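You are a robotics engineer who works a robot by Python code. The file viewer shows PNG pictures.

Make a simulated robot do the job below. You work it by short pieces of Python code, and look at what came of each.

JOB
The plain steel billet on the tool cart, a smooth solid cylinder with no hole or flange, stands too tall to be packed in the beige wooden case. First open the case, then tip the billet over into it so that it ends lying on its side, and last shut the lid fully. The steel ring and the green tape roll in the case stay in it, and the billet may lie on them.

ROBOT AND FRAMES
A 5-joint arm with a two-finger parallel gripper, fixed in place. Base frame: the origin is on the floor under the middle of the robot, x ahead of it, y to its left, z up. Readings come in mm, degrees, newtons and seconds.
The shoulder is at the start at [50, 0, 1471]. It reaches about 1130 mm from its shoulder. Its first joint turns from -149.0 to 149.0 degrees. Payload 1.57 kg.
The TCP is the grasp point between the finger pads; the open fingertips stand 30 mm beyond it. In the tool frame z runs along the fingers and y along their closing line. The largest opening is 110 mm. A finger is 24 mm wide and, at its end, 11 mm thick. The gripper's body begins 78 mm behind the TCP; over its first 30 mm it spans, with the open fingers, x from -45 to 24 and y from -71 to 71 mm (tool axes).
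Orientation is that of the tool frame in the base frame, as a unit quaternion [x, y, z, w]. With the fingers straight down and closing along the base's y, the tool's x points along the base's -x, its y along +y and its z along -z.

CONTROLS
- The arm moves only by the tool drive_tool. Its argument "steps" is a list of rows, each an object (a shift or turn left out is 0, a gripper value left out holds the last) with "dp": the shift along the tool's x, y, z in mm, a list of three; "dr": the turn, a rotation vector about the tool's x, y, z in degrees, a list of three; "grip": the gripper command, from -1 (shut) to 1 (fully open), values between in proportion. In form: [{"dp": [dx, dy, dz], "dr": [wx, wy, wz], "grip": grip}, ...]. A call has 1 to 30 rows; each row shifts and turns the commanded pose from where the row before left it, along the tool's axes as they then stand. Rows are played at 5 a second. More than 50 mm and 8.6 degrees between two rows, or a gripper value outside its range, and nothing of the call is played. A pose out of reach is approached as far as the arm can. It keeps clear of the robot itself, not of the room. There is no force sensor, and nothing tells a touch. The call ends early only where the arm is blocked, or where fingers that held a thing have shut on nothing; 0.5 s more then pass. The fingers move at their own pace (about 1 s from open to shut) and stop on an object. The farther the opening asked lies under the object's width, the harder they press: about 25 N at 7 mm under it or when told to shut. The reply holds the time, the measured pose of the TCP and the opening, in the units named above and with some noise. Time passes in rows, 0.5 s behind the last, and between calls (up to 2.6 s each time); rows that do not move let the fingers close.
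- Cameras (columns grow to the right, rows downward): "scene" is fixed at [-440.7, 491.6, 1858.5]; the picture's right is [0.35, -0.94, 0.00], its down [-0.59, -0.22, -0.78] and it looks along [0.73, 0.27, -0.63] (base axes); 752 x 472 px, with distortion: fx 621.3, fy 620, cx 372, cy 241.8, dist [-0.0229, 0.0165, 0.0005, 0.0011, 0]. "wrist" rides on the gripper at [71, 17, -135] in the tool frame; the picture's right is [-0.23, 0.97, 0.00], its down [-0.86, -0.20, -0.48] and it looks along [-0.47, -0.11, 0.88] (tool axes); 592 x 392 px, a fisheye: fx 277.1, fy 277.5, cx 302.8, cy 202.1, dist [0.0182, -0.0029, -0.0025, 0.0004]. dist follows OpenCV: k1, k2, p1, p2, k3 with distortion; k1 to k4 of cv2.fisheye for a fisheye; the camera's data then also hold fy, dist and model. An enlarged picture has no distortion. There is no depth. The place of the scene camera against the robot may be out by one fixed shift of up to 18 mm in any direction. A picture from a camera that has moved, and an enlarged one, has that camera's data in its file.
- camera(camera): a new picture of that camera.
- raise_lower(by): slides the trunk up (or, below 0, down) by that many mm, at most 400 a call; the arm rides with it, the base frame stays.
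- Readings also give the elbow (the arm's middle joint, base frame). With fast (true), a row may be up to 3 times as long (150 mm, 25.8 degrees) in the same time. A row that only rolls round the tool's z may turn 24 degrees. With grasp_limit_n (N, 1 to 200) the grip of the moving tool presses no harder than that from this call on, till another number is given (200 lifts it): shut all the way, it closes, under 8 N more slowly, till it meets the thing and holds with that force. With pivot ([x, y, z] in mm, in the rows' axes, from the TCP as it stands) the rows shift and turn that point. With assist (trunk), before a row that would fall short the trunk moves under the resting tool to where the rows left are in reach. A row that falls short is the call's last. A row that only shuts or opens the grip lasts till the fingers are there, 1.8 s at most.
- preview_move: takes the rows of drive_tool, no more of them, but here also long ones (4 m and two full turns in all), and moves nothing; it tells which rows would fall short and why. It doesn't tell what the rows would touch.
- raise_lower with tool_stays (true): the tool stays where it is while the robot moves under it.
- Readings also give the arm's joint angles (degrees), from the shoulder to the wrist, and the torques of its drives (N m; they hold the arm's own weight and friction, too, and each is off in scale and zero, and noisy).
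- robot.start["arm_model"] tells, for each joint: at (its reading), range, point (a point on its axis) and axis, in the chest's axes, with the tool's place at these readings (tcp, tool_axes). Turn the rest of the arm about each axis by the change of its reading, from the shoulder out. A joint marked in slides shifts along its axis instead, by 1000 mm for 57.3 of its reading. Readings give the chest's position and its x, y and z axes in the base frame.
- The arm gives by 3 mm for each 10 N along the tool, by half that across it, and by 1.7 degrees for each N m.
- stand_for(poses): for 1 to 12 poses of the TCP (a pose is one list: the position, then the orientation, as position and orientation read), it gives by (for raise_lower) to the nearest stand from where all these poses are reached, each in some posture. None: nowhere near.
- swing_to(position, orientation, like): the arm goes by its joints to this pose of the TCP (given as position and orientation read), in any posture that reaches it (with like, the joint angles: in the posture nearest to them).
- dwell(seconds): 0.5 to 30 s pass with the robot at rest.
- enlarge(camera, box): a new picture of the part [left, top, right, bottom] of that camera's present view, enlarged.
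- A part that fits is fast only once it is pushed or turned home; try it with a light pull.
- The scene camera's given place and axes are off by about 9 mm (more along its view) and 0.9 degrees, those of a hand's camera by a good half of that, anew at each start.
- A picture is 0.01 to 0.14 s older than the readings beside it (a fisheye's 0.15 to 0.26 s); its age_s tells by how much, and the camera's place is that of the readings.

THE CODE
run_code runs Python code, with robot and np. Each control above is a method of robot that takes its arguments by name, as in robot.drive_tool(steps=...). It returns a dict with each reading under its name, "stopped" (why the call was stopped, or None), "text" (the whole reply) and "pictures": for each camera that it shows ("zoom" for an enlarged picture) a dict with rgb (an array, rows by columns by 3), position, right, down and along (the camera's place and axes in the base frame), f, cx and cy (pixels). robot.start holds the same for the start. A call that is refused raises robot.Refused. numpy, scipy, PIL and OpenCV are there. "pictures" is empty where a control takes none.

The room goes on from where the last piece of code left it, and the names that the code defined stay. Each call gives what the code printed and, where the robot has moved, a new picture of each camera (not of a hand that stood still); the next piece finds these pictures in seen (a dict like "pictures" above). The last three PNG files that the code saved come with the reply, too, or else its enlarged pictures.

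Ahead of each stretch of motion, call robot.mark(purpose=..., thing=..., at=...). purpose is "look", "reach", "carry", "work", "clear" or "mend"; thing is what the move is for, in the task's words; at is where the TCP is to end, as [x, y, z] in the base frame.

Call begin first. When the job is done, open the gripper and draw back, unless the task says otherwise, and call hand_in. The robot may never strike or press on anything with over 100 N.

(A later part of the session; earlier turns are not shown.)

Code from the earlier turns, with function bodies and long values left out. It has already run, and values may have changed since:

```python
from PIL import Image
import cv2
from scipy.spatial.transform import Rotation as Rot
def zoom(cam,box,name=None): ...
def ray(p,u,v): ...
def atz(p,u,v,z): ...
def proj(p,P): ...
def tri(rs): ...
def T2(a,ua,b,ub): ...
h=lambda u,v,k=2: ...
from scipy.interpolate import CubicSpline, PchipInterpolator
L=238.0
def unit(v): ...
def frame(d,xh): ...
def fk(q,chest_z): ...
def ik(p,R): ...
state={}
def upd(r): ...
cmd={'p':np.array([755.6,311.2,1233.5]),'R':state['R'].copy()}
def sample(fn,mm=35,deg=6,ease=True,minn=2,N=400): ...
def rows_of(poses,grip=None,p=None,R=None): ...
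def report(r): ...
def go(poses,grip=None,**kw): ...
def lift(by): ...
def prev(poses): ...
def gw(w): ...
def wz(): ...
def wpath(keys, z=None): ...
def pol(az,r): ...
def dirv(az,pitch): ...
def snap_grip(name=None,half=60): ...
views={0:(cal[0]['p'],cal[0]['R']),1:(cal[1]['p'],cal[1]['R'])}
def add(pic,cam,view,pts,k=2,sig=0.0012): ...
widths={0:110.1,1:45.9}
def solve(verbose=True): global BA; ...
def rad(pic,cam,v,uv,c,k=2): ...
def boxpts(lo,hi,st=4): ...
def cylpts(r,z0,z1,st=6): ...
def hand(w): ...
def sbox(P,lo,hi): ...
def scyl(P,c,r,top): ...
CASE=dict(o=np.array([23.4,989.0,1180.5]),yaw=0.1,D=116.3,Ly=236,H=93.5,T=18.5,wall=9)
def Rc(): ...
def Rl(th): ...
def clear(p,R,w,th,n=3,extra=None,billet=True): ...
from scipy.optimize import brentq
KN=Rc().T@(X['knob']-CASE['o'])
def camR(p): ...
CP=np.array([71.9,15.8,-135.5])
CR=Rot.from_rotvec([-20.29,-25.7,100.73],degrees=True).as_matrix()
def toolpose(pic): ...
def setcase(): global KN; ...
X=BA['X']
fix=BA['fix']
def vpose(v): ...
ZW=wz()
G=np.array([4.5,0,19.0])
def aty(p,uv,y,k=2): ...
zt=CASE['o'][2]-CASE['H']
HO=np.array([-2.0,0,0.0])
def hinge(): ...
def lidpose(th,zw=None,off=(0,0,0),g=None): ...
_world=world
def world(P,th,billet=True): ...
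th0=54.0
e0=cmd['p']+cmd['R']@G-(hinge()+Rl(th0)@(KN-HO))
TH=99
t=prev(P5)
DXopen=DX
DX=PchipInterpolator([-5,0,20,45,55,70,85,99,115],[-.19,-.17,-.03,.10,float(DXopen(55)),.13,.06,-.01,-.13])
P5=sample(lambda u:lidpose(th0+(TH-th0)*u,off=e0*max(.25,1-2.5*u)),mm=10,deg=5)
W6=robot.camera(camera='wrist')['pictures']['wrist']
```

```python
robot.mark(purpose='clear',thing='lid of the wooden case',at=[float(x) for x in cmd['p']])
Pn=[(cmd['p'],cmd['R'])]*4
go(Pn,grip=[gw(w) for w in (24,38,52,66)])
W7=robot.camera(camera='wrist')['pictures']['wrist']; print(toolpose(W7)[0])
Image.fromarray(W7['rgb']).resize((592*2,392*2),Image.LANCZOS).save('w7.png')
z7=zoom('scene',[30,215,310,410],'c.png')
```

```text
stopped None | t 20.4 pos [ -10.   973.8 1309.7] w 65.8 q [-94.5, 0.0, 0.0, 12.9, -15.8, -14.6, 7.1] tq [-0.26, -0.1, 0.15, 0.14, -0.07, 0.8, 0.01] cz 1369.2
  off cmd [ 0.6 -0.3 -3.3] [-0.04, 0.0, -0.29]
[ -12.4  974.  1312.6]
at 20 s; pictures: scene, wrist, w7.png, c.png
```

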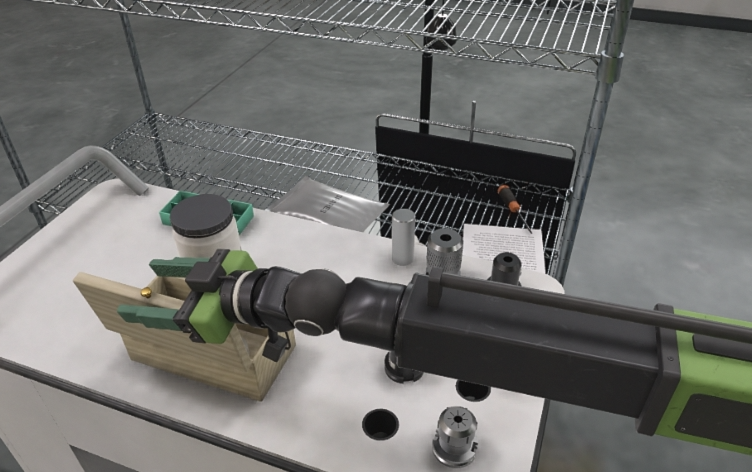

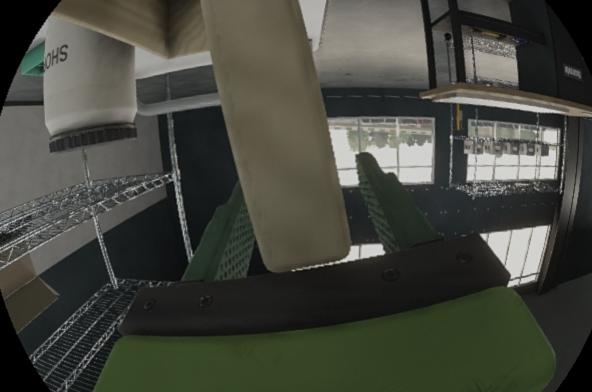

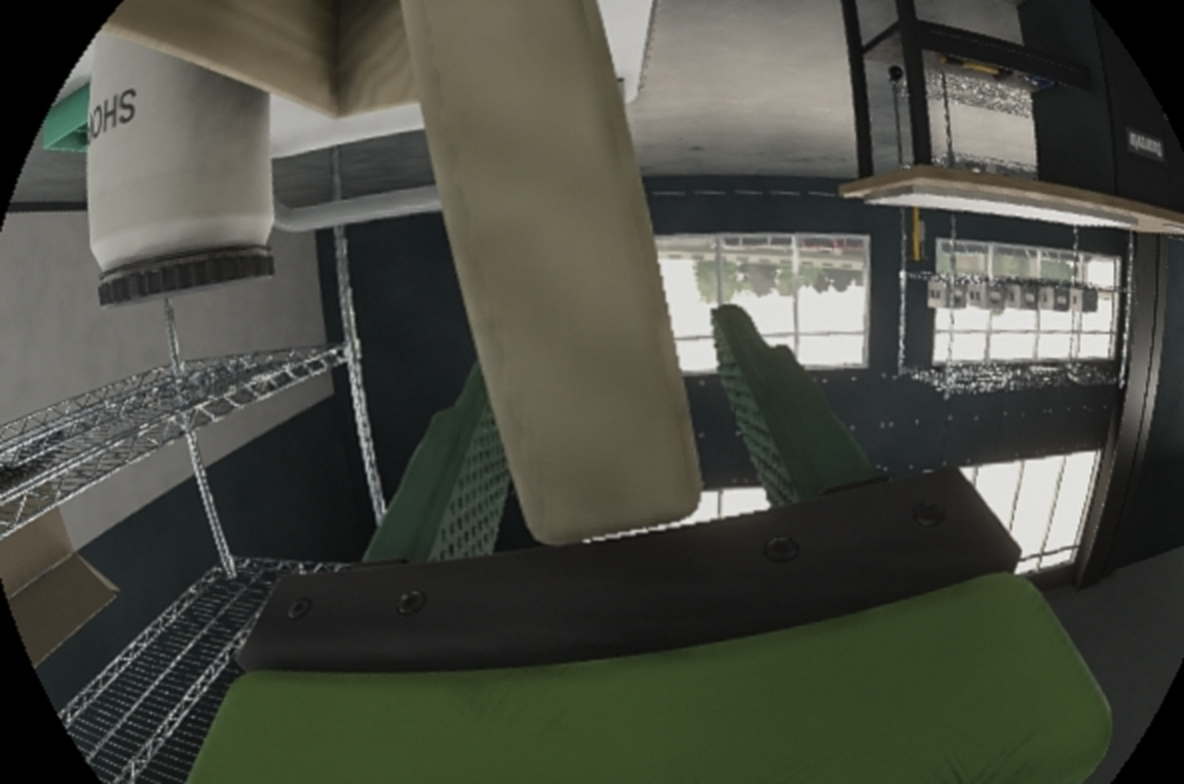

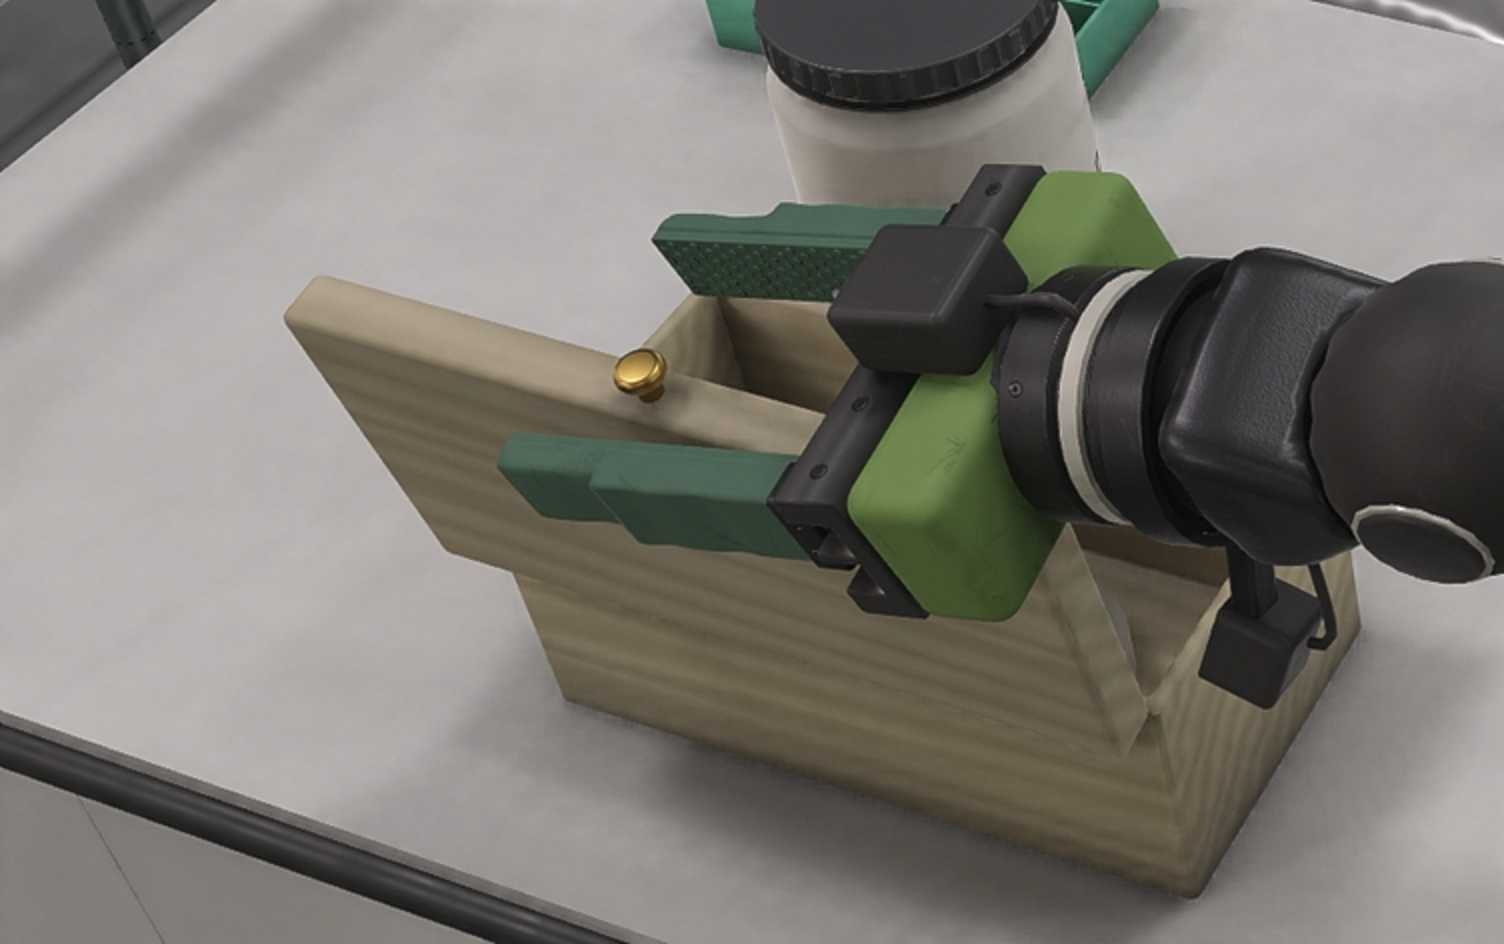

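```python
p7=fix(z7,'s')
Kopen=aty(p7,(640,371),X['knob'][1]); print('knob',Kopen,'corner',aty(p7,(283,319),1110),aty(p7,(447,553),1111),aty(p7,(1128,756),873))
print([atz(p7,*h(*u),zt) for u in [(1195,900),(1362,627),(565,698)]])
v=Kopen-hinge(); print(np.hypot(v[0],v[2]),np.degrees(np.arctan2(v[2],v[0])-np.arctan2(KN[2],KN[0]+2)))
def rolled(az,pitch,roll):
    d=dirv(az,pitch); return frame(d,[0,0,-1])@Rot.from_euler('z',roll,degrees=True).as_matrix()
def pickpose(az,pitch,zg,gz=14):
    R=rolled(az,pitch,180); return np.r_[X['billet'][:2],zg]-gz*R[:,2],R
print(X['billet'],zt)
for az in (-25,-15,-5):
  for ph in (30,40):
    p,R=pickpose(az,ph,1140); print(az,ph,p-L*R[:,2],ik(p,R),clear(p,R,64,101,4,billet=False))
f=wpath([((-4,733),rolled(88,8,-3)),((14,738),rolled(76,10,-38)),((40,760),rolled(60,17,-98))])
P6=sample(f,mm=30,deg=8)
for p,R in P6: print(p,ik(p,R),clear(p,R,66,101,2))
print(P6[-1][0]+P6[-1][1]@CP, prev(P6))
```

```text
knob [ -10.8  991.5 1305.7] corner [ -17.7 1110.  1293.6] [   1.8 1111.  1176.7] [   4.8  873.  1175.5]
[array([  21.7,  873.7, 1084.6]), array([ 140. ,  873.4, 1084.6]), array([  21.6, 1111.4, 1084.6])]
132.07591745882868 99.21058314656162
[ 400.9  776.4 1189.9] 1084.5834641942815
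-25 30 [ 203.1  868.6 1266. ] [  80.   882.1 1266.   -59.1 -103.   -82.4] [(12.2, 'fp', 'knurl'), (37.0, 'fm', 'table'), (37.0, 'fp', 'table'), (52.5, 'body', 'cone')]
-25 40 [ 225.9  858.  1302. ] [  78.4  875.9 1302.   -49.2 -100.2  -81.3] [(10.9, 'fp', 'knurl'), (35.9, 'fm', 'table'), (35.9, 'fp', 'table'), (53.6, 'body', 'cone')]
-15 30 [ 190.1  832.9 1266. ] [  80.5  844.7 1266.   -59.9  -94.7  -87.3] [(8.9, 'fp', 'knurl'), (35.7, 'body', 'cone'), (37.0, 'fm', 'table'), (37.0, 'fp', 'table')]
-15 40 [ 214.4  826.4 1302. ] [  78.8  842.6 1302.   -49.9  -92.9  -87.6] [(8.7, 'fp', 'knurl'), (35.9, 'fm', 'table'), (35.9, 'fp', 'table'), (41.3, 'body', 'cone')]
-5 30 [ 183.5  795.4 1266. ] [  80.5  806.6 1266.   -59.9  -86.1  -92.3] [(7.0, 'fp', 'knurl'), (19.3, 'body', 'cone'), (33.4, 'body', 'knurl'), (37.0, 'fm', 'table')]
-5 40 [ 208.6  793.2 1302. ] [  78.7  809.  1302.   -49.8  -85.2  -94.1] [(7.0, 'fp', 'knurl'), (32.5, 'body', 'knurl'), (33.8, 'body', 'cone'), (35.9, 'fm', 'table')]
[  -7.1  972.7 1319.7] [  94.4  742.6 1370.5  -19.4  -13.1   12.4] [(17.9, 'body', 'lid'), (17.9, 'fp', 'lid')]
[   0.6  969.8 1332.8] [  94.3  737.  1370.5  -31.5  -10.7   27.9] [(14.1, 'fp', 'knob'), (24.2, 'fp', 'lid')]
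[  22.2  964.6 1347.2] [  93.9  730.5 1370.5  -58.   -10.7   53.7] [(22.3, 'fp', 'knob'), (33.0, 'cam', 'lid')]
[  36.7  963.9 1345.1] [  93.6  731.  1370.5  -61.3  -12.9   49.6] [(17.3, 'fp', 'knob'), (25.9, 'fp', 'lid')]
[  47.4  964.3 1340.6] [  93.3  732.9 1370.5  -60.6  -14.8   41.6] [(13.9, 'body', 'lid'), (19.4, 'fp', 'lid')]
[  57.3  964.8 1335.7] [  93.1  735.3 1370.5  -59.6  -16.8   33.2] [(1.9, 'body', 'lid'), (19.0, 'fp', 'lid')]
[  67.   965.3 1330.9] [  92.9  738.  1370.5  -58.8  -18.8   25. ] [(4.4, 'body', 'lid'), (21.3, 'fp', 'lid')]
[  76.9  965.6 1326.4] [  92.7  740.7 1370.5  -58.3  -20.7   17.2] [(9.3, 'body', 'lid'), (25.9, 'fp', 'lid')]
[  87.1  965.6 1321.9] [  92.4  743.6 1370.5  -58.   -22.7    9.4] [(11.5, 'body', 'lid'), (29.8, 'fp', 'lid')]
[  97.5  965.3 1317.4] [  92.2  746.5 1370.5  -57.6  -24.6    1.6] [(12.2, 'body', 'lid'), (38.9, 'fp', 'lid')]
[ 108.1  964.6 1312.7] [  91.9  749.5 1370.5  -57.2  -26.6   -6.2] [(22.0, 'body', 'lid'), (41.3, 'bump', 'lid')]
[ 119.1  963.4 1308. ] [  91.6  752.5 1370.5  -56.8  -28.7  -13.9] [(33.6, 'body', 'lid'), (39.2, 'bump', 'lid')]
[ 130.4  961.6 1303.9] [  91.3  755.3 1370.5  -56.8  -30.8  -21.3] [(41.0, 'bump', 'lid'), (46.3, 'body', 'lid')]
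[ 142.1  959.5 1301.3] [  91.   757.8 1370.5  -57.6  -32.9  -28.1] [(47.6, 'bump', 'lid'), (50.3, 'fp', 'jar')]
[ 149.9  957.9 1300.8] [  90.8  759.4 1370.5  -58.5  -34.1  -32.2] [(48.1, 'fp', 'jar'), (53.9, 'bump', 'lid')]
[ 153.8  957.1 1301. ] [  90.8  760.2 1370.5  -59.1  -34.7  -34.2] [(47.1, 'fp', 'jar'), (57.3, 'bump', 'lid')]
[ 151.8  806.8 1335.2] every row is in reach
at 20 s; pictures: scene, wrist
```

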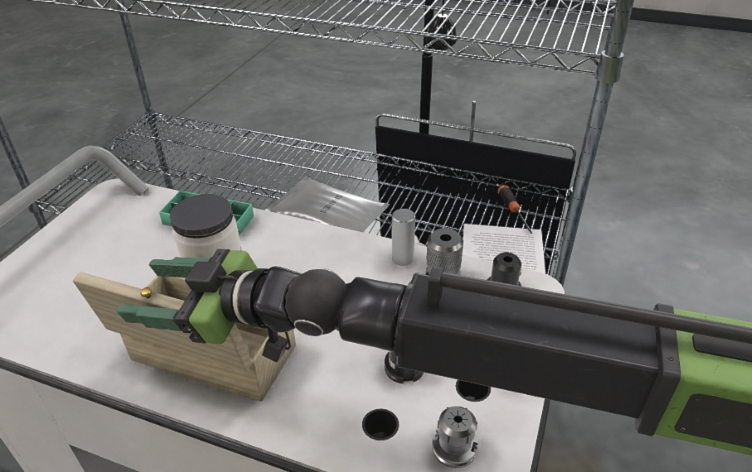

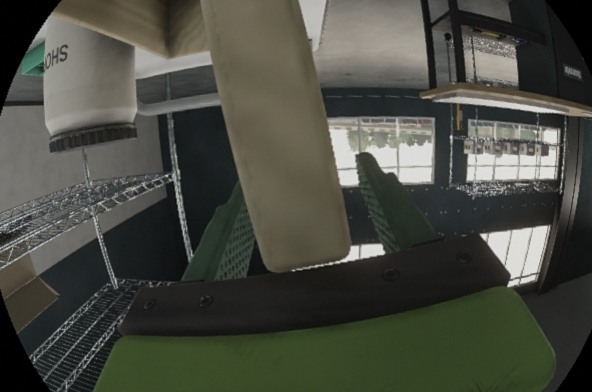

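```python
THO=99.2
def wcam(p,R):
    q=dict(W7); C=R@CR; q.update(position=p+R@CP,right=C[:,0],down=C[:,1],along=C[:,2]); return q
fl=np.array([[35,900,1092],[128,900,1092],[128,1100,1092],[35,1100,1092]])
for key in [((50,780),62,14,-90),((50,780),62,14,-120),((50,780),70,16,-90),((50,785),72,18,-75),((45,785),68,20,-80),((55,790),74,16,-70)]:
    R=rolled(*key[1:]); p=np.r_[key[0],ZW]+L*R[:,2]; c=wcam(p,R)
    print(key,c['position'],proj(c,fl).round().tolist(),clear(p,R,66,THO,2))
f=wpath([((-2,738),rolled(88,8,-3)),((24,752),rolled(80,9,-28)),((50,778),rolled(69,18,-82))])
P6=sample(f,mm=30,deg=8)
for p,R in P6: print(p,ik(p,R),clear(p,R,66,THO,2))
```

```text
((50, 780), 62, 14, -90) [ 158.4  830.7 1330.4] [[642.0, 263.0], [630.0, 141.0], [474.0, 173.0], [491.0, 244.0]] [(21.6, 'fp', 'jar'), (59.9, 'bump', 'lid')]
((50, 780), 62, 14, -120) [ 161.2  839.6 1367.3] [[541.0, 375.0], [574.0, 279.0], [426.0, 241.0], [412.0, 307.0]] [(21.6, 'fp', 'jar'), (62.5, 'neck', 'lid')]
((50, 780), 70, 16, -90) [ 149.8  843.9 1327.1] [[631.0, 239.0], [625.0, 112.0], [458.0, 136.0], [474.0, 210.0]] [(30.8, 'fp', 'jar'), (43.3, 'bump', 'lid')]
((50, 785), 72, 18, -75) [ 139.1  847.6 1306.6] [[651.0, 152.0], [607.0, 15.0], [445.0, 89.0], [482.0, 161.0]] [(36.2, 'body', 'lid'), (39.2, 'bump', 'lid')]
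((45, 785), 68, 20, -80) [ 140.6  839.9 1309.1] [[635.0, 182.0], [597.0, 51.0], [439.0, 119.0], [471.0, 190.0]] [(37.6, 'fp', 'jar'), (38.2, 'bump', 'lid')]
((55, 790), 74, 16, -70) [ 138.9  857.1 1304.4] [[672.0, 125.0], [619.0, -20.0], [455.0, 65.0], [497.0, 139.0]] [(35.5, 'body', 'lid'), (41.6, 'fp', 'jar')]
[  -6.8  974.  1319.5] [  94.4  743.8 1370.5  -19.2  -13.1   12.1] [(17.6, 'body', 'lid'), (20.7, 'fp', 'lid')]
[   1.6  973.6 1332.4] [  94.2  740.8 1370.5  -30.3  -10.7   26.7] [(16.2, 'fp', 'knob'), (23.9, 'fp', 'lid')]
[  24.9  974.9 1344.7] [  93.4  740.6 1370.5  -52.3  -10.2   47.1] [(19.3, 'fp', 'knob'), (23.4, 'cam', 'lid')]
[  41.1  978.  1342.3] [  92.9  744.4 1370.5  -54.5  -11.8   42.1] [(13.3, 'fp', 'knob'), (19.8, 'cam', 'lid')]
[  53.6  980.9 1337.9] [  92.4  748.5 1370.5  -53.7  -13.4   33.9] [(9.8, 'body', 'lid'), (17.5, 'fp', 'knob')]
[  65.   983.5 1333.2] [  92.   752.6 1370.5  -52.7  -15.    25.4] [(2.2, 'body', 'lid'), (20.5, 'fp', 'lid')]
[  76.1  986.  1328.4] [  91.6  756.8 1370.5  -51.6  -16.6   17.1] [(9.0, 'body', 'lid'), (26.4, 'fp', 'lid')]
[  86.5  988.1 1323.3] [  91.2  761.  1370.5  -50.5  -18.2    8.6] [(14.0, 'body', 'lid'), (30.6, 'fp', 'lid')]
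[  96.2  989.7 1317.7] [  90.9  765.2 1370.5  -49.2  -19.8   -0.1] [(15.5, 'body', 'lid'), (36.8, 'fp', 'lid')]
[ 105.1  990.8 1311.5] [  90.6  769.  1370.5  -47.8  -21.6   -8.8] [(17.3, 'body', 'lid'), (42.5, 'neck', 'lid')]
[ 113.5  991.  1305.3] [  90.3  772.5 1370.5  -46.7  -23.6  -17.1] [(26.1, 'body', 'lid'), (42.3, 'bump', 'lid')]
[ 122.   990.4 1300.1] [  90.2  775.5 1370.5  -46.6  -25.5  -24.5] [(35.9, 'body', 'lid'), (40.6, 'bump', 'lid')]
[ 128.   989.7 1297.7] [  90.1  777.3 1370.5  -47.3  -26.8  -28.9] [(38.7, 'fp', 'jar'), (41.6, 'bump', 'lid')]
[ 131.1  989.3 1297. ] [  90.   778.1 1370.5  -47.8  -27.4  -30.8] [(35.8, 'fp', 'jar'), (42.9, 'bump', 'lid')]
at 20 s; pictures: none, as the robot has not moved
```

```python
mask=np.zeros((392,592),np.uint8); cv2.circle(mask,(303,202),310,1,-1)
cv2.fillPoly(mask,[np.array([(90,392),(118,330),(140,287),(480,232),(520,290),(560,392)])],0)
cv2.fillPoly(mask,[np.array([(180,285),(215,205),(240,178),(258,178),(255,278)])],0)
cv2.fillPoly(mask,[np.array([(380,255),(352,152),(375,152),(400,178),(440,245)])],0)
gx,gy=np.meshgrid(np.linspace(40,124,7),np.linspace(890,1095,14)); FP=np.c_[gx.ravel(),gy.ravel(),np.full(gx.size,1105.)]
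def vis(p,R):
    c=wcam(p,R); uv=proj(c,FP).round().astype(int); ok=(uv[:,0]>=0)&(uv[:,0]<592)&(uv[:,1]>=0)&(uv[:,1]<392)
    ok[ok]=mask[uv[ok,1],uv[ok,0]]>0
    Q=FP+(c['position']-FP)*((1177-1105)/(c['position'][2]-1105)); return (ok&(Q[:,0]<134)&(Q[:,1]>879)).mean()
res=[]
for wxy in [(40,740),(55,750),(55,770),(70,770),(70,785)]:
  for az in (55,65,75):
    for ph in (18,24,30):
      for ro in (-80,-95,-110,-125,-140):
        R=rolled(az,ph,ro); p=np.r_[wxy,ZW]+L*R[:,2]; res.append((round(vis(p,R),2),wxy,az,ph,ro,p,R))
res.sort(key=lambda r:-r[0])
for r_ in res[:22]: print(r_[:5],clear(r_[5],r_[6],66,THO,1))
```

```text
(np.float64(0.93), (55, 750), 75, 18, -95) [(41.7, 'bump', 'lid')]
(np.float64(0.91), (55, 770), 75, 24, -95) [(35.7, 'bump', 'lid')]
(np.float64(0.87), (55, 770), 75, 18, -95) [(38.8, 'bump', 'lid')]
(np.float64(0.86), (40, 740), 75, 18, -80) [(25.6, 'bump', 'lid')]
(np.float64(0.86), (40, 740), 75, 18, -95) [(29.3, 'bump', 'lid')]
(np.float64(0.86), (55, 750), 75, 18, -80) [(38.1, 'bump', 'lid')]
(np.float64(0.86), (55, 750), 75, 24, -80) [(34.3, 'bump', 'lid')]
(np.float64(0.86), (55, 770), 65, 24, -80) [(34.8, 'fm', 'jar')]
(np.float64(0.86), (55, 770), 75, 24, -80) [(31.6, 'bump', 'lid')]
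(np.float64(0.83), (40, 740), 75, 18, -110) [(34.3, 'bump', 'lid')]
(np.float64(0.83), (55, 770), 75, 18, -80) [(37.2, 'bump', 'lid')]
(np.float64(0.82), (40, 740), 65, 18, -95) [(49.3, 'bump', 'lid')]
(np.float64(0.82), (55, 770), 75, 30, -80) [(26.9, 'fp', 'front')]
(np.float64(0.8), (40, 740), 75, 24, -95) [(26.8, 'bump', 'lid')]
(np.float64(0.8), (55, 750), 75, 24, -95) [(39.4, 'bump', 'lid')]
(np.float64(0.79), (40, 740), 65, 18, -80) [(45.1, 'bump', 'lid')]
(np.float64(0.79), (40, 740), 65, 24, -80) [(41.9, 'bump', 'lid')]
(np.float64(0.79), (40, 740), 75, 24, -80) [(21.7, 'bump', 'lid')]
(np.float64(0.79), (55, 750), 65, 24, -80) [(44.6, 'fp', 'front')]
(np.float64(0.79), (70, 785), 75, 24, -95) [(34.7, 'fp', 'jar')]
(np.float64(0.78), (70, 785), 75, 30, -80) [(19.2, 'fm', 'jar')]
(np.float64(0.77), (40, 740), 55, 18, -80) [(63.0, 'bump', 'lid')]
at 20 s; pictures: none, as the robot has not moved
```

```python
f=wpath([((2,730),rolled(89,8,-2)),((34,732),rolled(83,9,-22)),((60,757),rolled(74,20,-95))])
P6=sample(f,mm=30,deg=8.3)
cl=[clear(*f(u),66,THO,1)[0] for u in np.linspace(0,1,50)]; print(len(P6),min(cl),cl[::4],vis(*P6[-1])); t=prev(P6); print(t)
if min(cl)[0]>11 and t.startswith('every'):
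    robot.mark(purpose='reach',thing='plain steel billet',at=[float(x) for x in pickpose(-18,32,1140)[0]])
    go(P6)
    W8=robot.camera(camera='wrist')['pictures']['wrist']; views[8]=toolpose(W8); widths[8]=state['r']['width']
    w8a=zoom('wrist',[370,100,592,290],'a.png')
    z8=zoom('scene',[50,185,330,410],'c.png')
```

```text
15 (5.4, 'body', 'lid') [(13.9, 'body', 'lid'), (17.0, 'fp', 'knob'), (16.7, 'fp', 'knob'), (16.0, 'body', 'lid'), (9.6, 'body', 'lid'), (21.2, 'body', 'lid'), (24.1, 'body', 'lid'), (28.7, 'body', 'lid'), (35.6, 'body', 'lid'), (41.5, 'body', 'lid'), (42.7, 'bump', 'lid'), (42.4, 'bump', 'lid'), (45.1, 'bump', 'lid')] 0.7959183673469388
every row is in reach
at 20 s; pictures: scene, wrist
```

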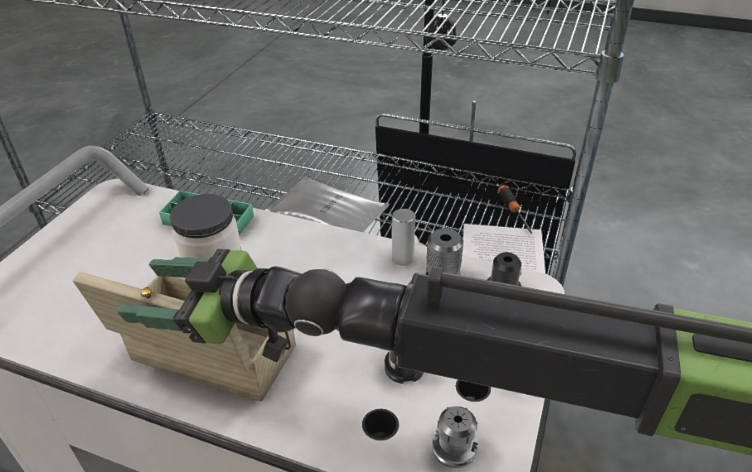

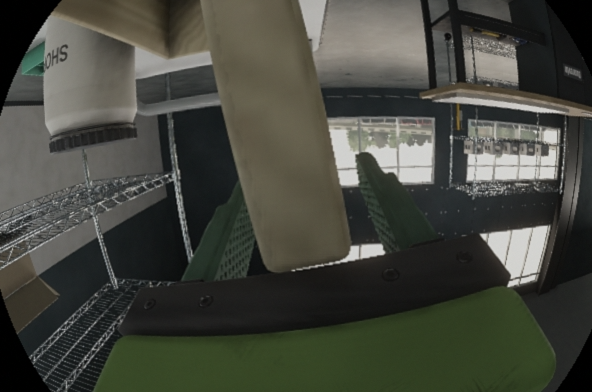

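```python
f=wpath([((4,728),rolled(89,7,0)),((38,730),rolled(83,8,-13)),((55,756),rolled(75,20,-95))])
P6=sample(f,mm=30,deg=8.3)
cl=[clear(*f(u),66,THO,1)[0] for u in np.linspace(0,1,50)]; print(len(P6),min(cl),cl[::4],vis(*P6[-1])); t=prev(P6); print(t)
if min(cl)[0]>11 and t.startswith('every'):
    robot.mark(purpose='reach',thing='plain steel billet',at=[float(x) for x in pickpose(-18,32,1140)[0]])
    go(P6)
    W8=robot.camera(camera='wrist')['pictures']['wrist']; views[8]=toolpose(W8); widths[8]=state['r']['width']
    w8a=zoom('wrist',[370,100,592,290],'a.png')
    z8=zoom('scene',[50,185,330,410],'c.png')
```

```text
16 (13.9, 'body', 'lid') [(13.9, 'body', 'lid'), (20.9, 'fp', 'knob'), (18.5, 'fp', 'knob'), (13.9, 'body', 'lid'), (31.9, 'body', 'lid'), (45.2, 'body', 'lid'), (49.0, 'body', 'lid'), (52.3, 'body', 'lid'), (51.7, 'fp', 'jar'), (52.1, 'fp', 'jar'), (51.0, 'bump', 'lid'), (44.1, 'bump', 'lid'), (40.3, 'bump', 'lid')] 0.9285714285714286
every row is in reach
stopped None | t 24.3 pos [ 113.   972.8 1288.3] w 65.8 q [-89.6, 0.0, 0.0, 13.6, -34.4, -24.5, -58.2] tq [0.08, -0.1, 0.15, 0.06, -0.23, 0.61, -0.03] cz 1369.2
  off cmd [ 0.1  0.8 -0.8] [-0.17, -0.08, 0.26]
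at 24 s; pictures: scene, wrist, a.png, c.png
```

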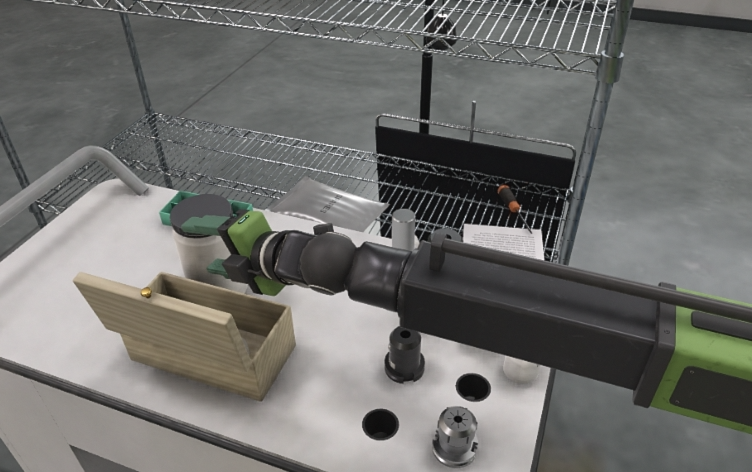

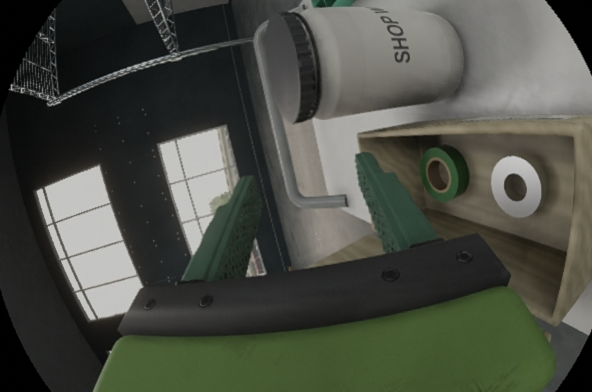

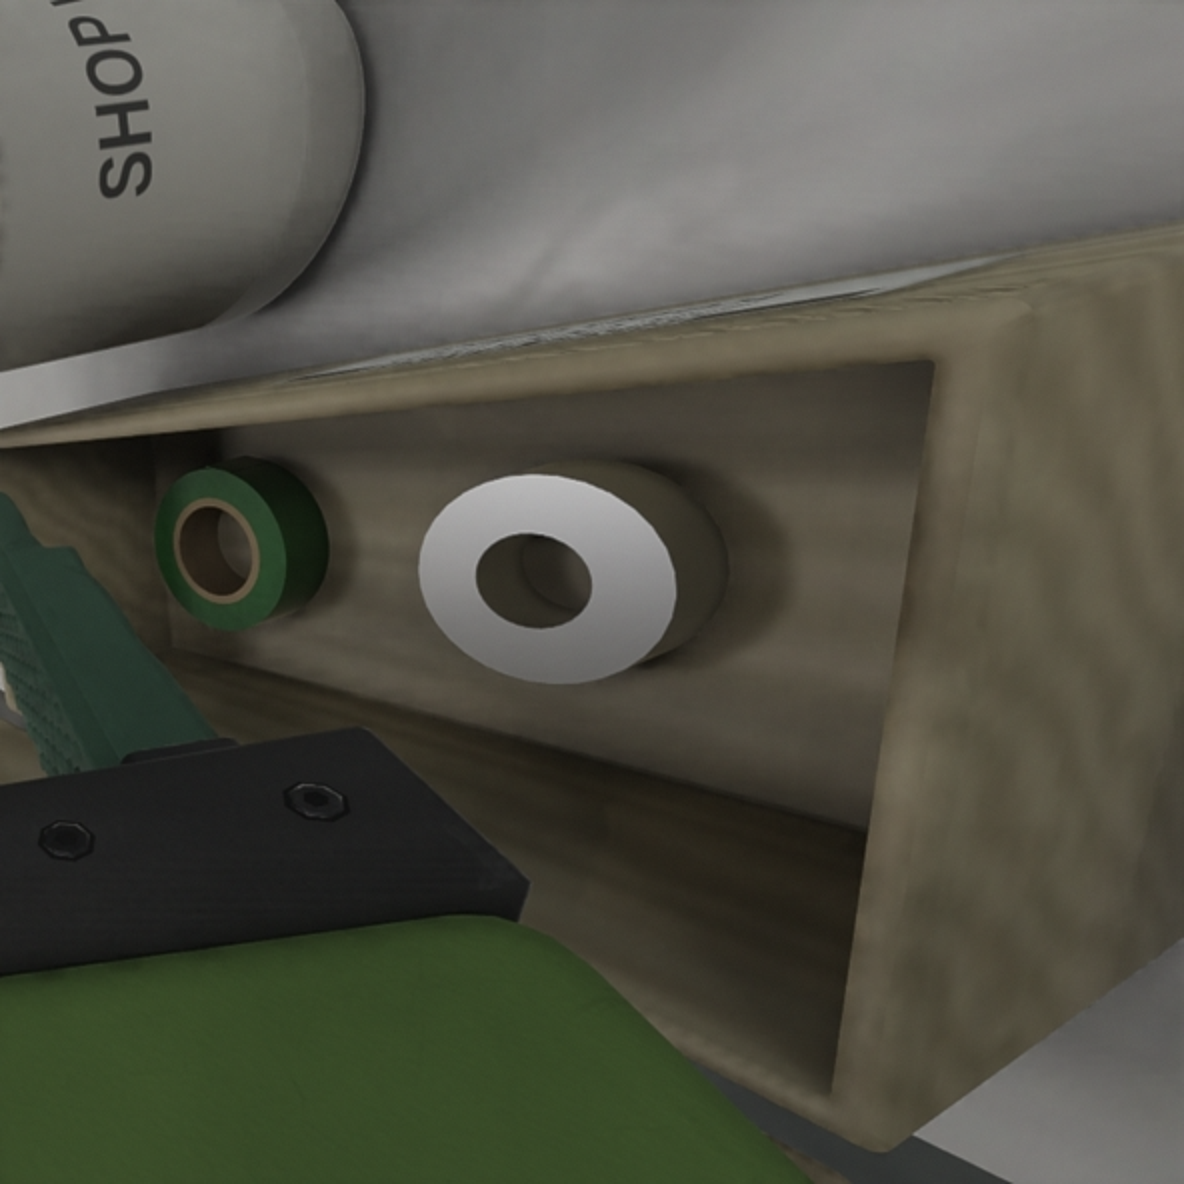

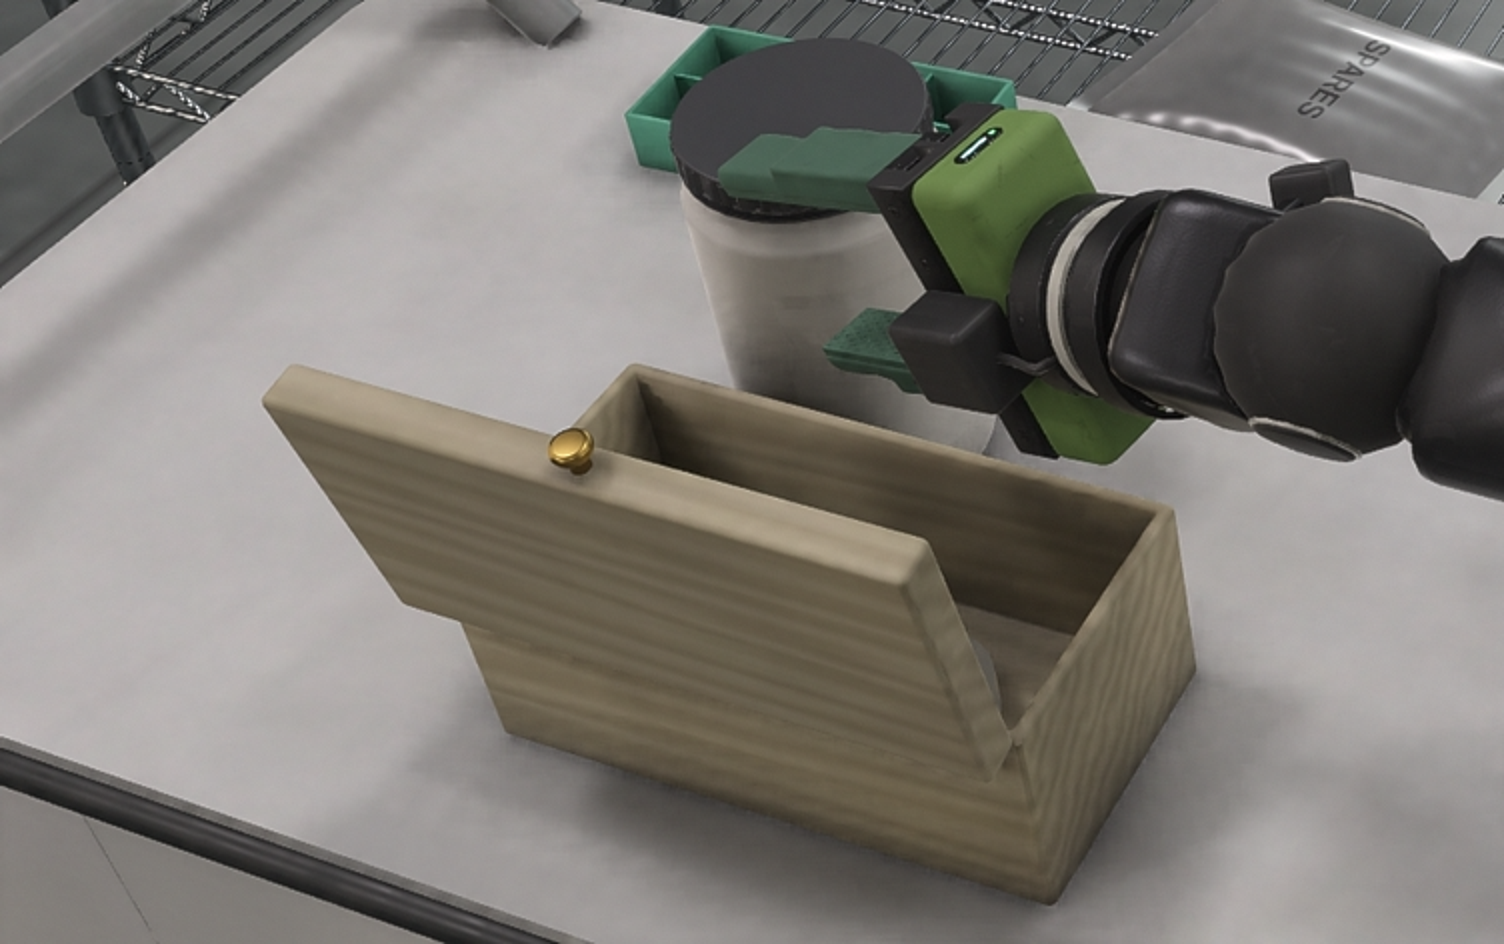

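```python
pw=fix(w8a,'w',None,views[8]); p8=fix(z8,'s'); print(pw['position'])
print('inner front-near',tri([ray(pw,*h(935,361)),ray(p8,*h(1156,513))]),'inner back-near',tri([ray(pw,*h(832,1094)),ray(p8,*h(1012,729))]))
for uv in [(935,361),(832,1094),(0,449),(500,401),(690,1036)]: print('rim',atz(pw,*h(*uv),1177))
for uv in [(1156,513),(1012,729),(639,378)]: print('rim s',atz(p8,*h(*uv),1177))
def atx(p,uv,x,k=2):
    o,d=ray(p,*h(*uv,k)); return o+d*(x-o[0])/d[0]
print('floor',atx(p8,(1072,635),134.5),atx(p8,(960,604),134.5),atx(pw,(864,832),27),atx(pw,(172,647),27))
def circ(P):
    A=np.c_[2*P[:,:2],np.ones(len(P))]; c=np.linalg.lstsq(A,(P[:,:2]**2).sum(1),rcond=None)[0]; return c[:2],round(2*np.sqrt(c[2]+c[0]**2+c[1]**2),1)
for z in (1100,1105,1110,1115):
    print(z,'ring',circ(np.array([atz(pw,*h(*u),z) for u in [(419,570),(530,474),(676,590),(560,684)]])),circ(np.array([atz(pw,*h(*u),z) for u in [(476,577),(528,533),(592,585),(541,628)]])),
      'tape',circ(np.array([atz(pw,*h(*u),z) for u in [(155,540),(212,466),(287,557),(228,631)]])),circ(np.array([atz(pw,*h(*u),z) for u in [(180,547),(212,506),(252,555),(220,596)]])))
for z in (1088,1090,1092,1095): print(z,'ring foot',atz(pw,*h(729,570),z),atz(pw,*h(522,562),z),'tape foot',atz(pw,*h(329,548),z),atz(pw,*h(217,535),z))
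w8b=zoom('wrist',[415,138,552,224],'b.png')
```

```text
[ 150.8  826.5 1326.1]
inner front-near (array([ 130.8,  875.3, 1180.1]), [0.3738330050028623, 0.373833005002979]) inner back-near (array([  24.8,  875.5, 1177.7]), [1.4563282737062209, 1.4563282737063892])
rim [ 130.5  876.  1177. ]
rim [  24.8  874.3 1177. ]
rim [ 127.4 1081.5 1177. ]
rim [ 130.   919.6 1177. ]
rim [  22.5  889.4 1177. ]
rim s [ 133.5  877.4 1177. ]
rim s [  25.5  877.6 1177. ]
rim s [ 131.3 1102.4 1177. ]
floor [ 134.5  925.  1091. ] [ 134.5  975.6 1090.2] [  27.   900.3 1100.8] [  27.  1086.1 1105.9]
1100 ring (array([ 72.2, 959.7]), np.float64(56.2)) (array([ 72.2, 959.7]), np.float64(25.7)) tape (array([  70.7, 1064.8]), np.float64(65.6)) (array([  70.1, 1065.1]), np.float64(36.1))
1105 ring (array([ 73.9, 956.8]), np.float64(55.0)) (array([ 74. , 956.8]), np.float64(25.1)) tape (array([  72.4, 1059.5]), np.float64(64.2)) (array([  71.9, 1059.8]), np.float64(35.3))
1110 ring (array([ 75.7, 953.8]), np.float64(53.7)) (array([ 75.7, 953.8]), np.float64(24.6)) tape (array([  74.2, 1054.3]), np.float64(62.7)) (array([  73.7, 1054.5]), np.float64(34.5))
1115 ring (array([ 77.4, 950.9]), np.float64(52.5)) (array([ 77.4, 950.9]), np.float64(24.0)) tape (array([  76., 1049.]), np.float64(61.3)) (array([  75.5, 1049.3]), np.float64(33.7))
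1088 ring foot [  75.7  928.9 1088. ] [  73.2  968.9 1088. ] tape foot [  72.  1026.4 1088. ] [  73.  1075.5 1088. ]
1090 ring foot [  76.4  928.  1090. ] [  73.9  967.7 1090. ] tape foot [  72.7 1024.7 1090. ] [  73.6 1073.4 1090. ]
1092 ring foot [  77.   927.2 1092. ] [  74.5  966.5 1092. ] tape foot [  73.3 1023.  1092. ] [  74.3 1071.4 1092. ]
1095 ring foot [  77.9  925.9 1095. ] [  75.5  964.7 1095. ] tape foot [  74.3 1020.5 1095. ] [  75.3 1068.2 1095. ]
at 24 s; pictures: b.png
```

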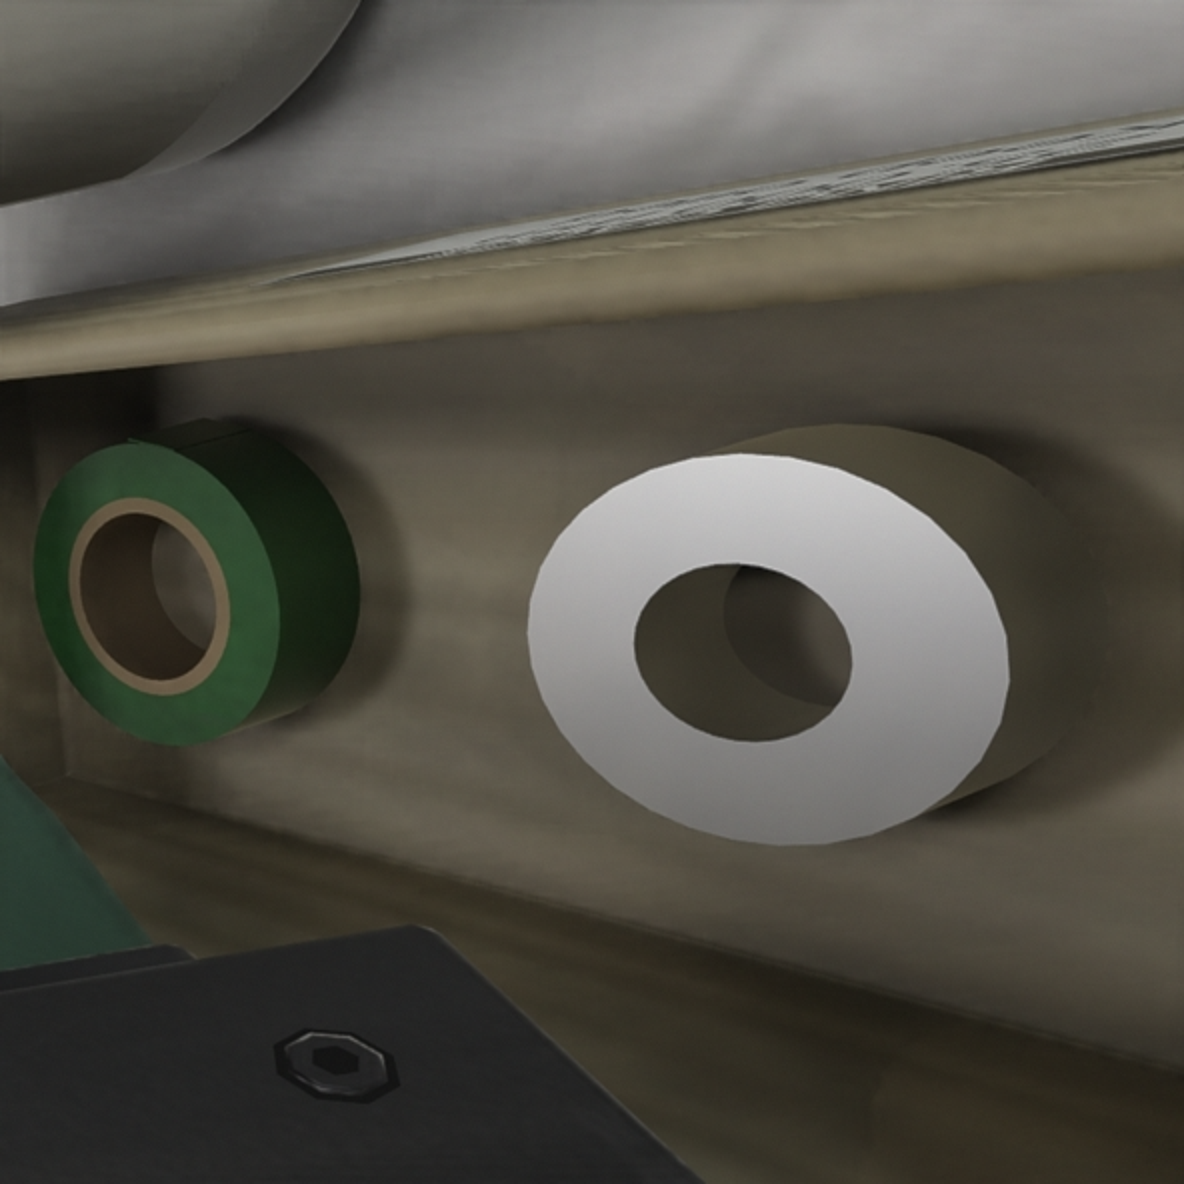

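```python
CASE['wall']=5.5
PH=33; GZ=8; AZ=-18; ZG=1138.0
pk,Rk=pickpose(AZ,PH,ZG,GZ); wk=pk-L*Rk[:,2]; print(pk,wk,ik(pk,Rk))
f=wpath([((105,768),rolled(38,25,-132)),(wk[:2],Rk)])
P7=sample(f,mm=40,deg=8.3)
cl=[clear(*f(u),64,THO,1)[0] for u in np.linspace(0,1,40)]; print(len(P7),min(cl),cl[::4]); t=prev(P7); print(t)
if min(cl)[0]>18 and t.startswith('every'):
    robot.mark(purpose='reach',thing='plain steel billet',at=[float(x) for x in pk])
    go(P7,grip=gw(62))
    W9=robot.camera(camera='wrist')['pictures']['wrist']; views[9]=toolpose(W9); widths[9]=state['r']['width']; print(views[9][0])
    snap_grip('g9.png',75)
    w9a=zoom('wrist',[190,130,470,290],'a.png')
```

```text
[ 394.5  778.5 1142.4] [ 204.7  840.1 1272. ] [  79.6  854.3 1272.   -56.8  -96.3  -85.9]
14 (12.0, 'fp', 'billet') [(39.8, 'bump', 'lid'), (44.9, 'fm', 'jar'), (34.2, 'fm', 'jar'), (44.1, 'fm', 'jar'), (69.0, 'fm', 'jar'), (97.8, 'fp', 'billet'), (62.4, 'fp', 'billet'), (31.3, 'fp', 'billet'), (12.0, 'fp', 'billet'), (16.6, 'fp', 'billet')]
every row is in reach
at 24 s; pictures: scene, wrist
```

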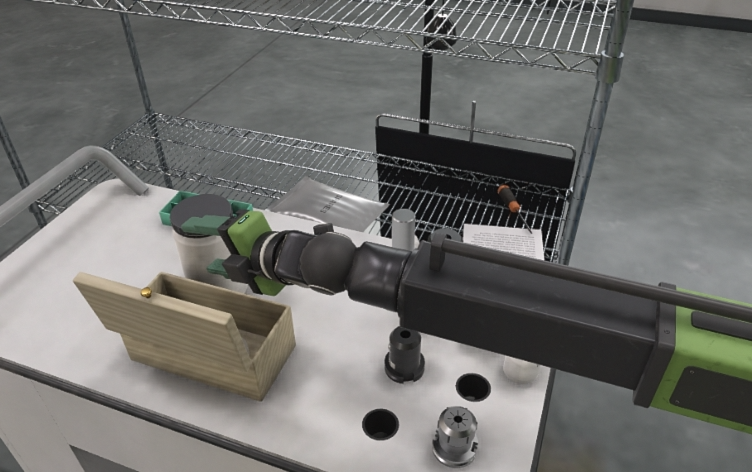

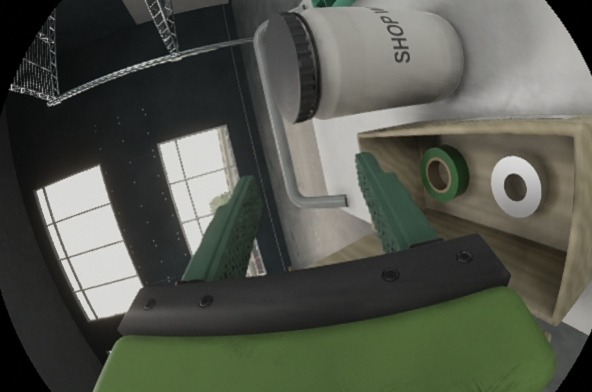

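```python
f=wpath([((105,768),rolled(38,23,-142)),((168,818),rolled(-2,28,-174)),(wk[:2],Rk)])
P7=sample(f,mm=40,deg=8.3)
cl=[clear(*f(u),64,THO,1)[0] for u in np.linspace(0,1,40)]; print(len(P7),min(cl),cl[::4]); t=prev(P7); print(t)
if min(cl)[0]>17 and t.startswith('every'):
    robot.mark(purpose='reach',thing='plain steel billet',at=[float(x) for x in pk])
    go(P7,grip=gw(62))
    W9=robot.camera(camera='wrist')['pictures']['wrist']; views[9]=toolpose(W9); widths[9]=state['r']['width']; print(views[9][0])
    snap_grip('g9.png',75)
    w9a=zoom('wrist',[190,130,470,290],'a.png')
```

```text
15 (27.9, 'fm', 'billet') [(39.8, 'bump', 'lid'), (46.3, 'fm', 'jar'), (35.0, 'fm', 'jar'), (39.7, 'fm', 'jar'), (57.8, 'fm', 'jar'), (90.2, 'fm', 'jar'), (78.6, 'fp', 'billet'), (50.9, 'fp', 'billet'), (42.8, 'fp', 'billet'), (33.0, 'fp', 'billet')]
every row is in reach
stopped None | t 28.1 pos [ 395.3  779.8 1239.9] w 62.6 q [-79.5, 0.0, 0.0, 19.2, -57.1, -96.2, -85.9] tq [0.03, -0.09, 0.12, 0.03, -0.95, -0.03, 0.0] cz 1369.2
  off cmd [ 0.8  1.3 -1. ] [0.0, -0.23, 0.08]
[ 394.1  777.6 1240.7]
at 28 s; pictures: scene, wrist, g9.png, a.png
```

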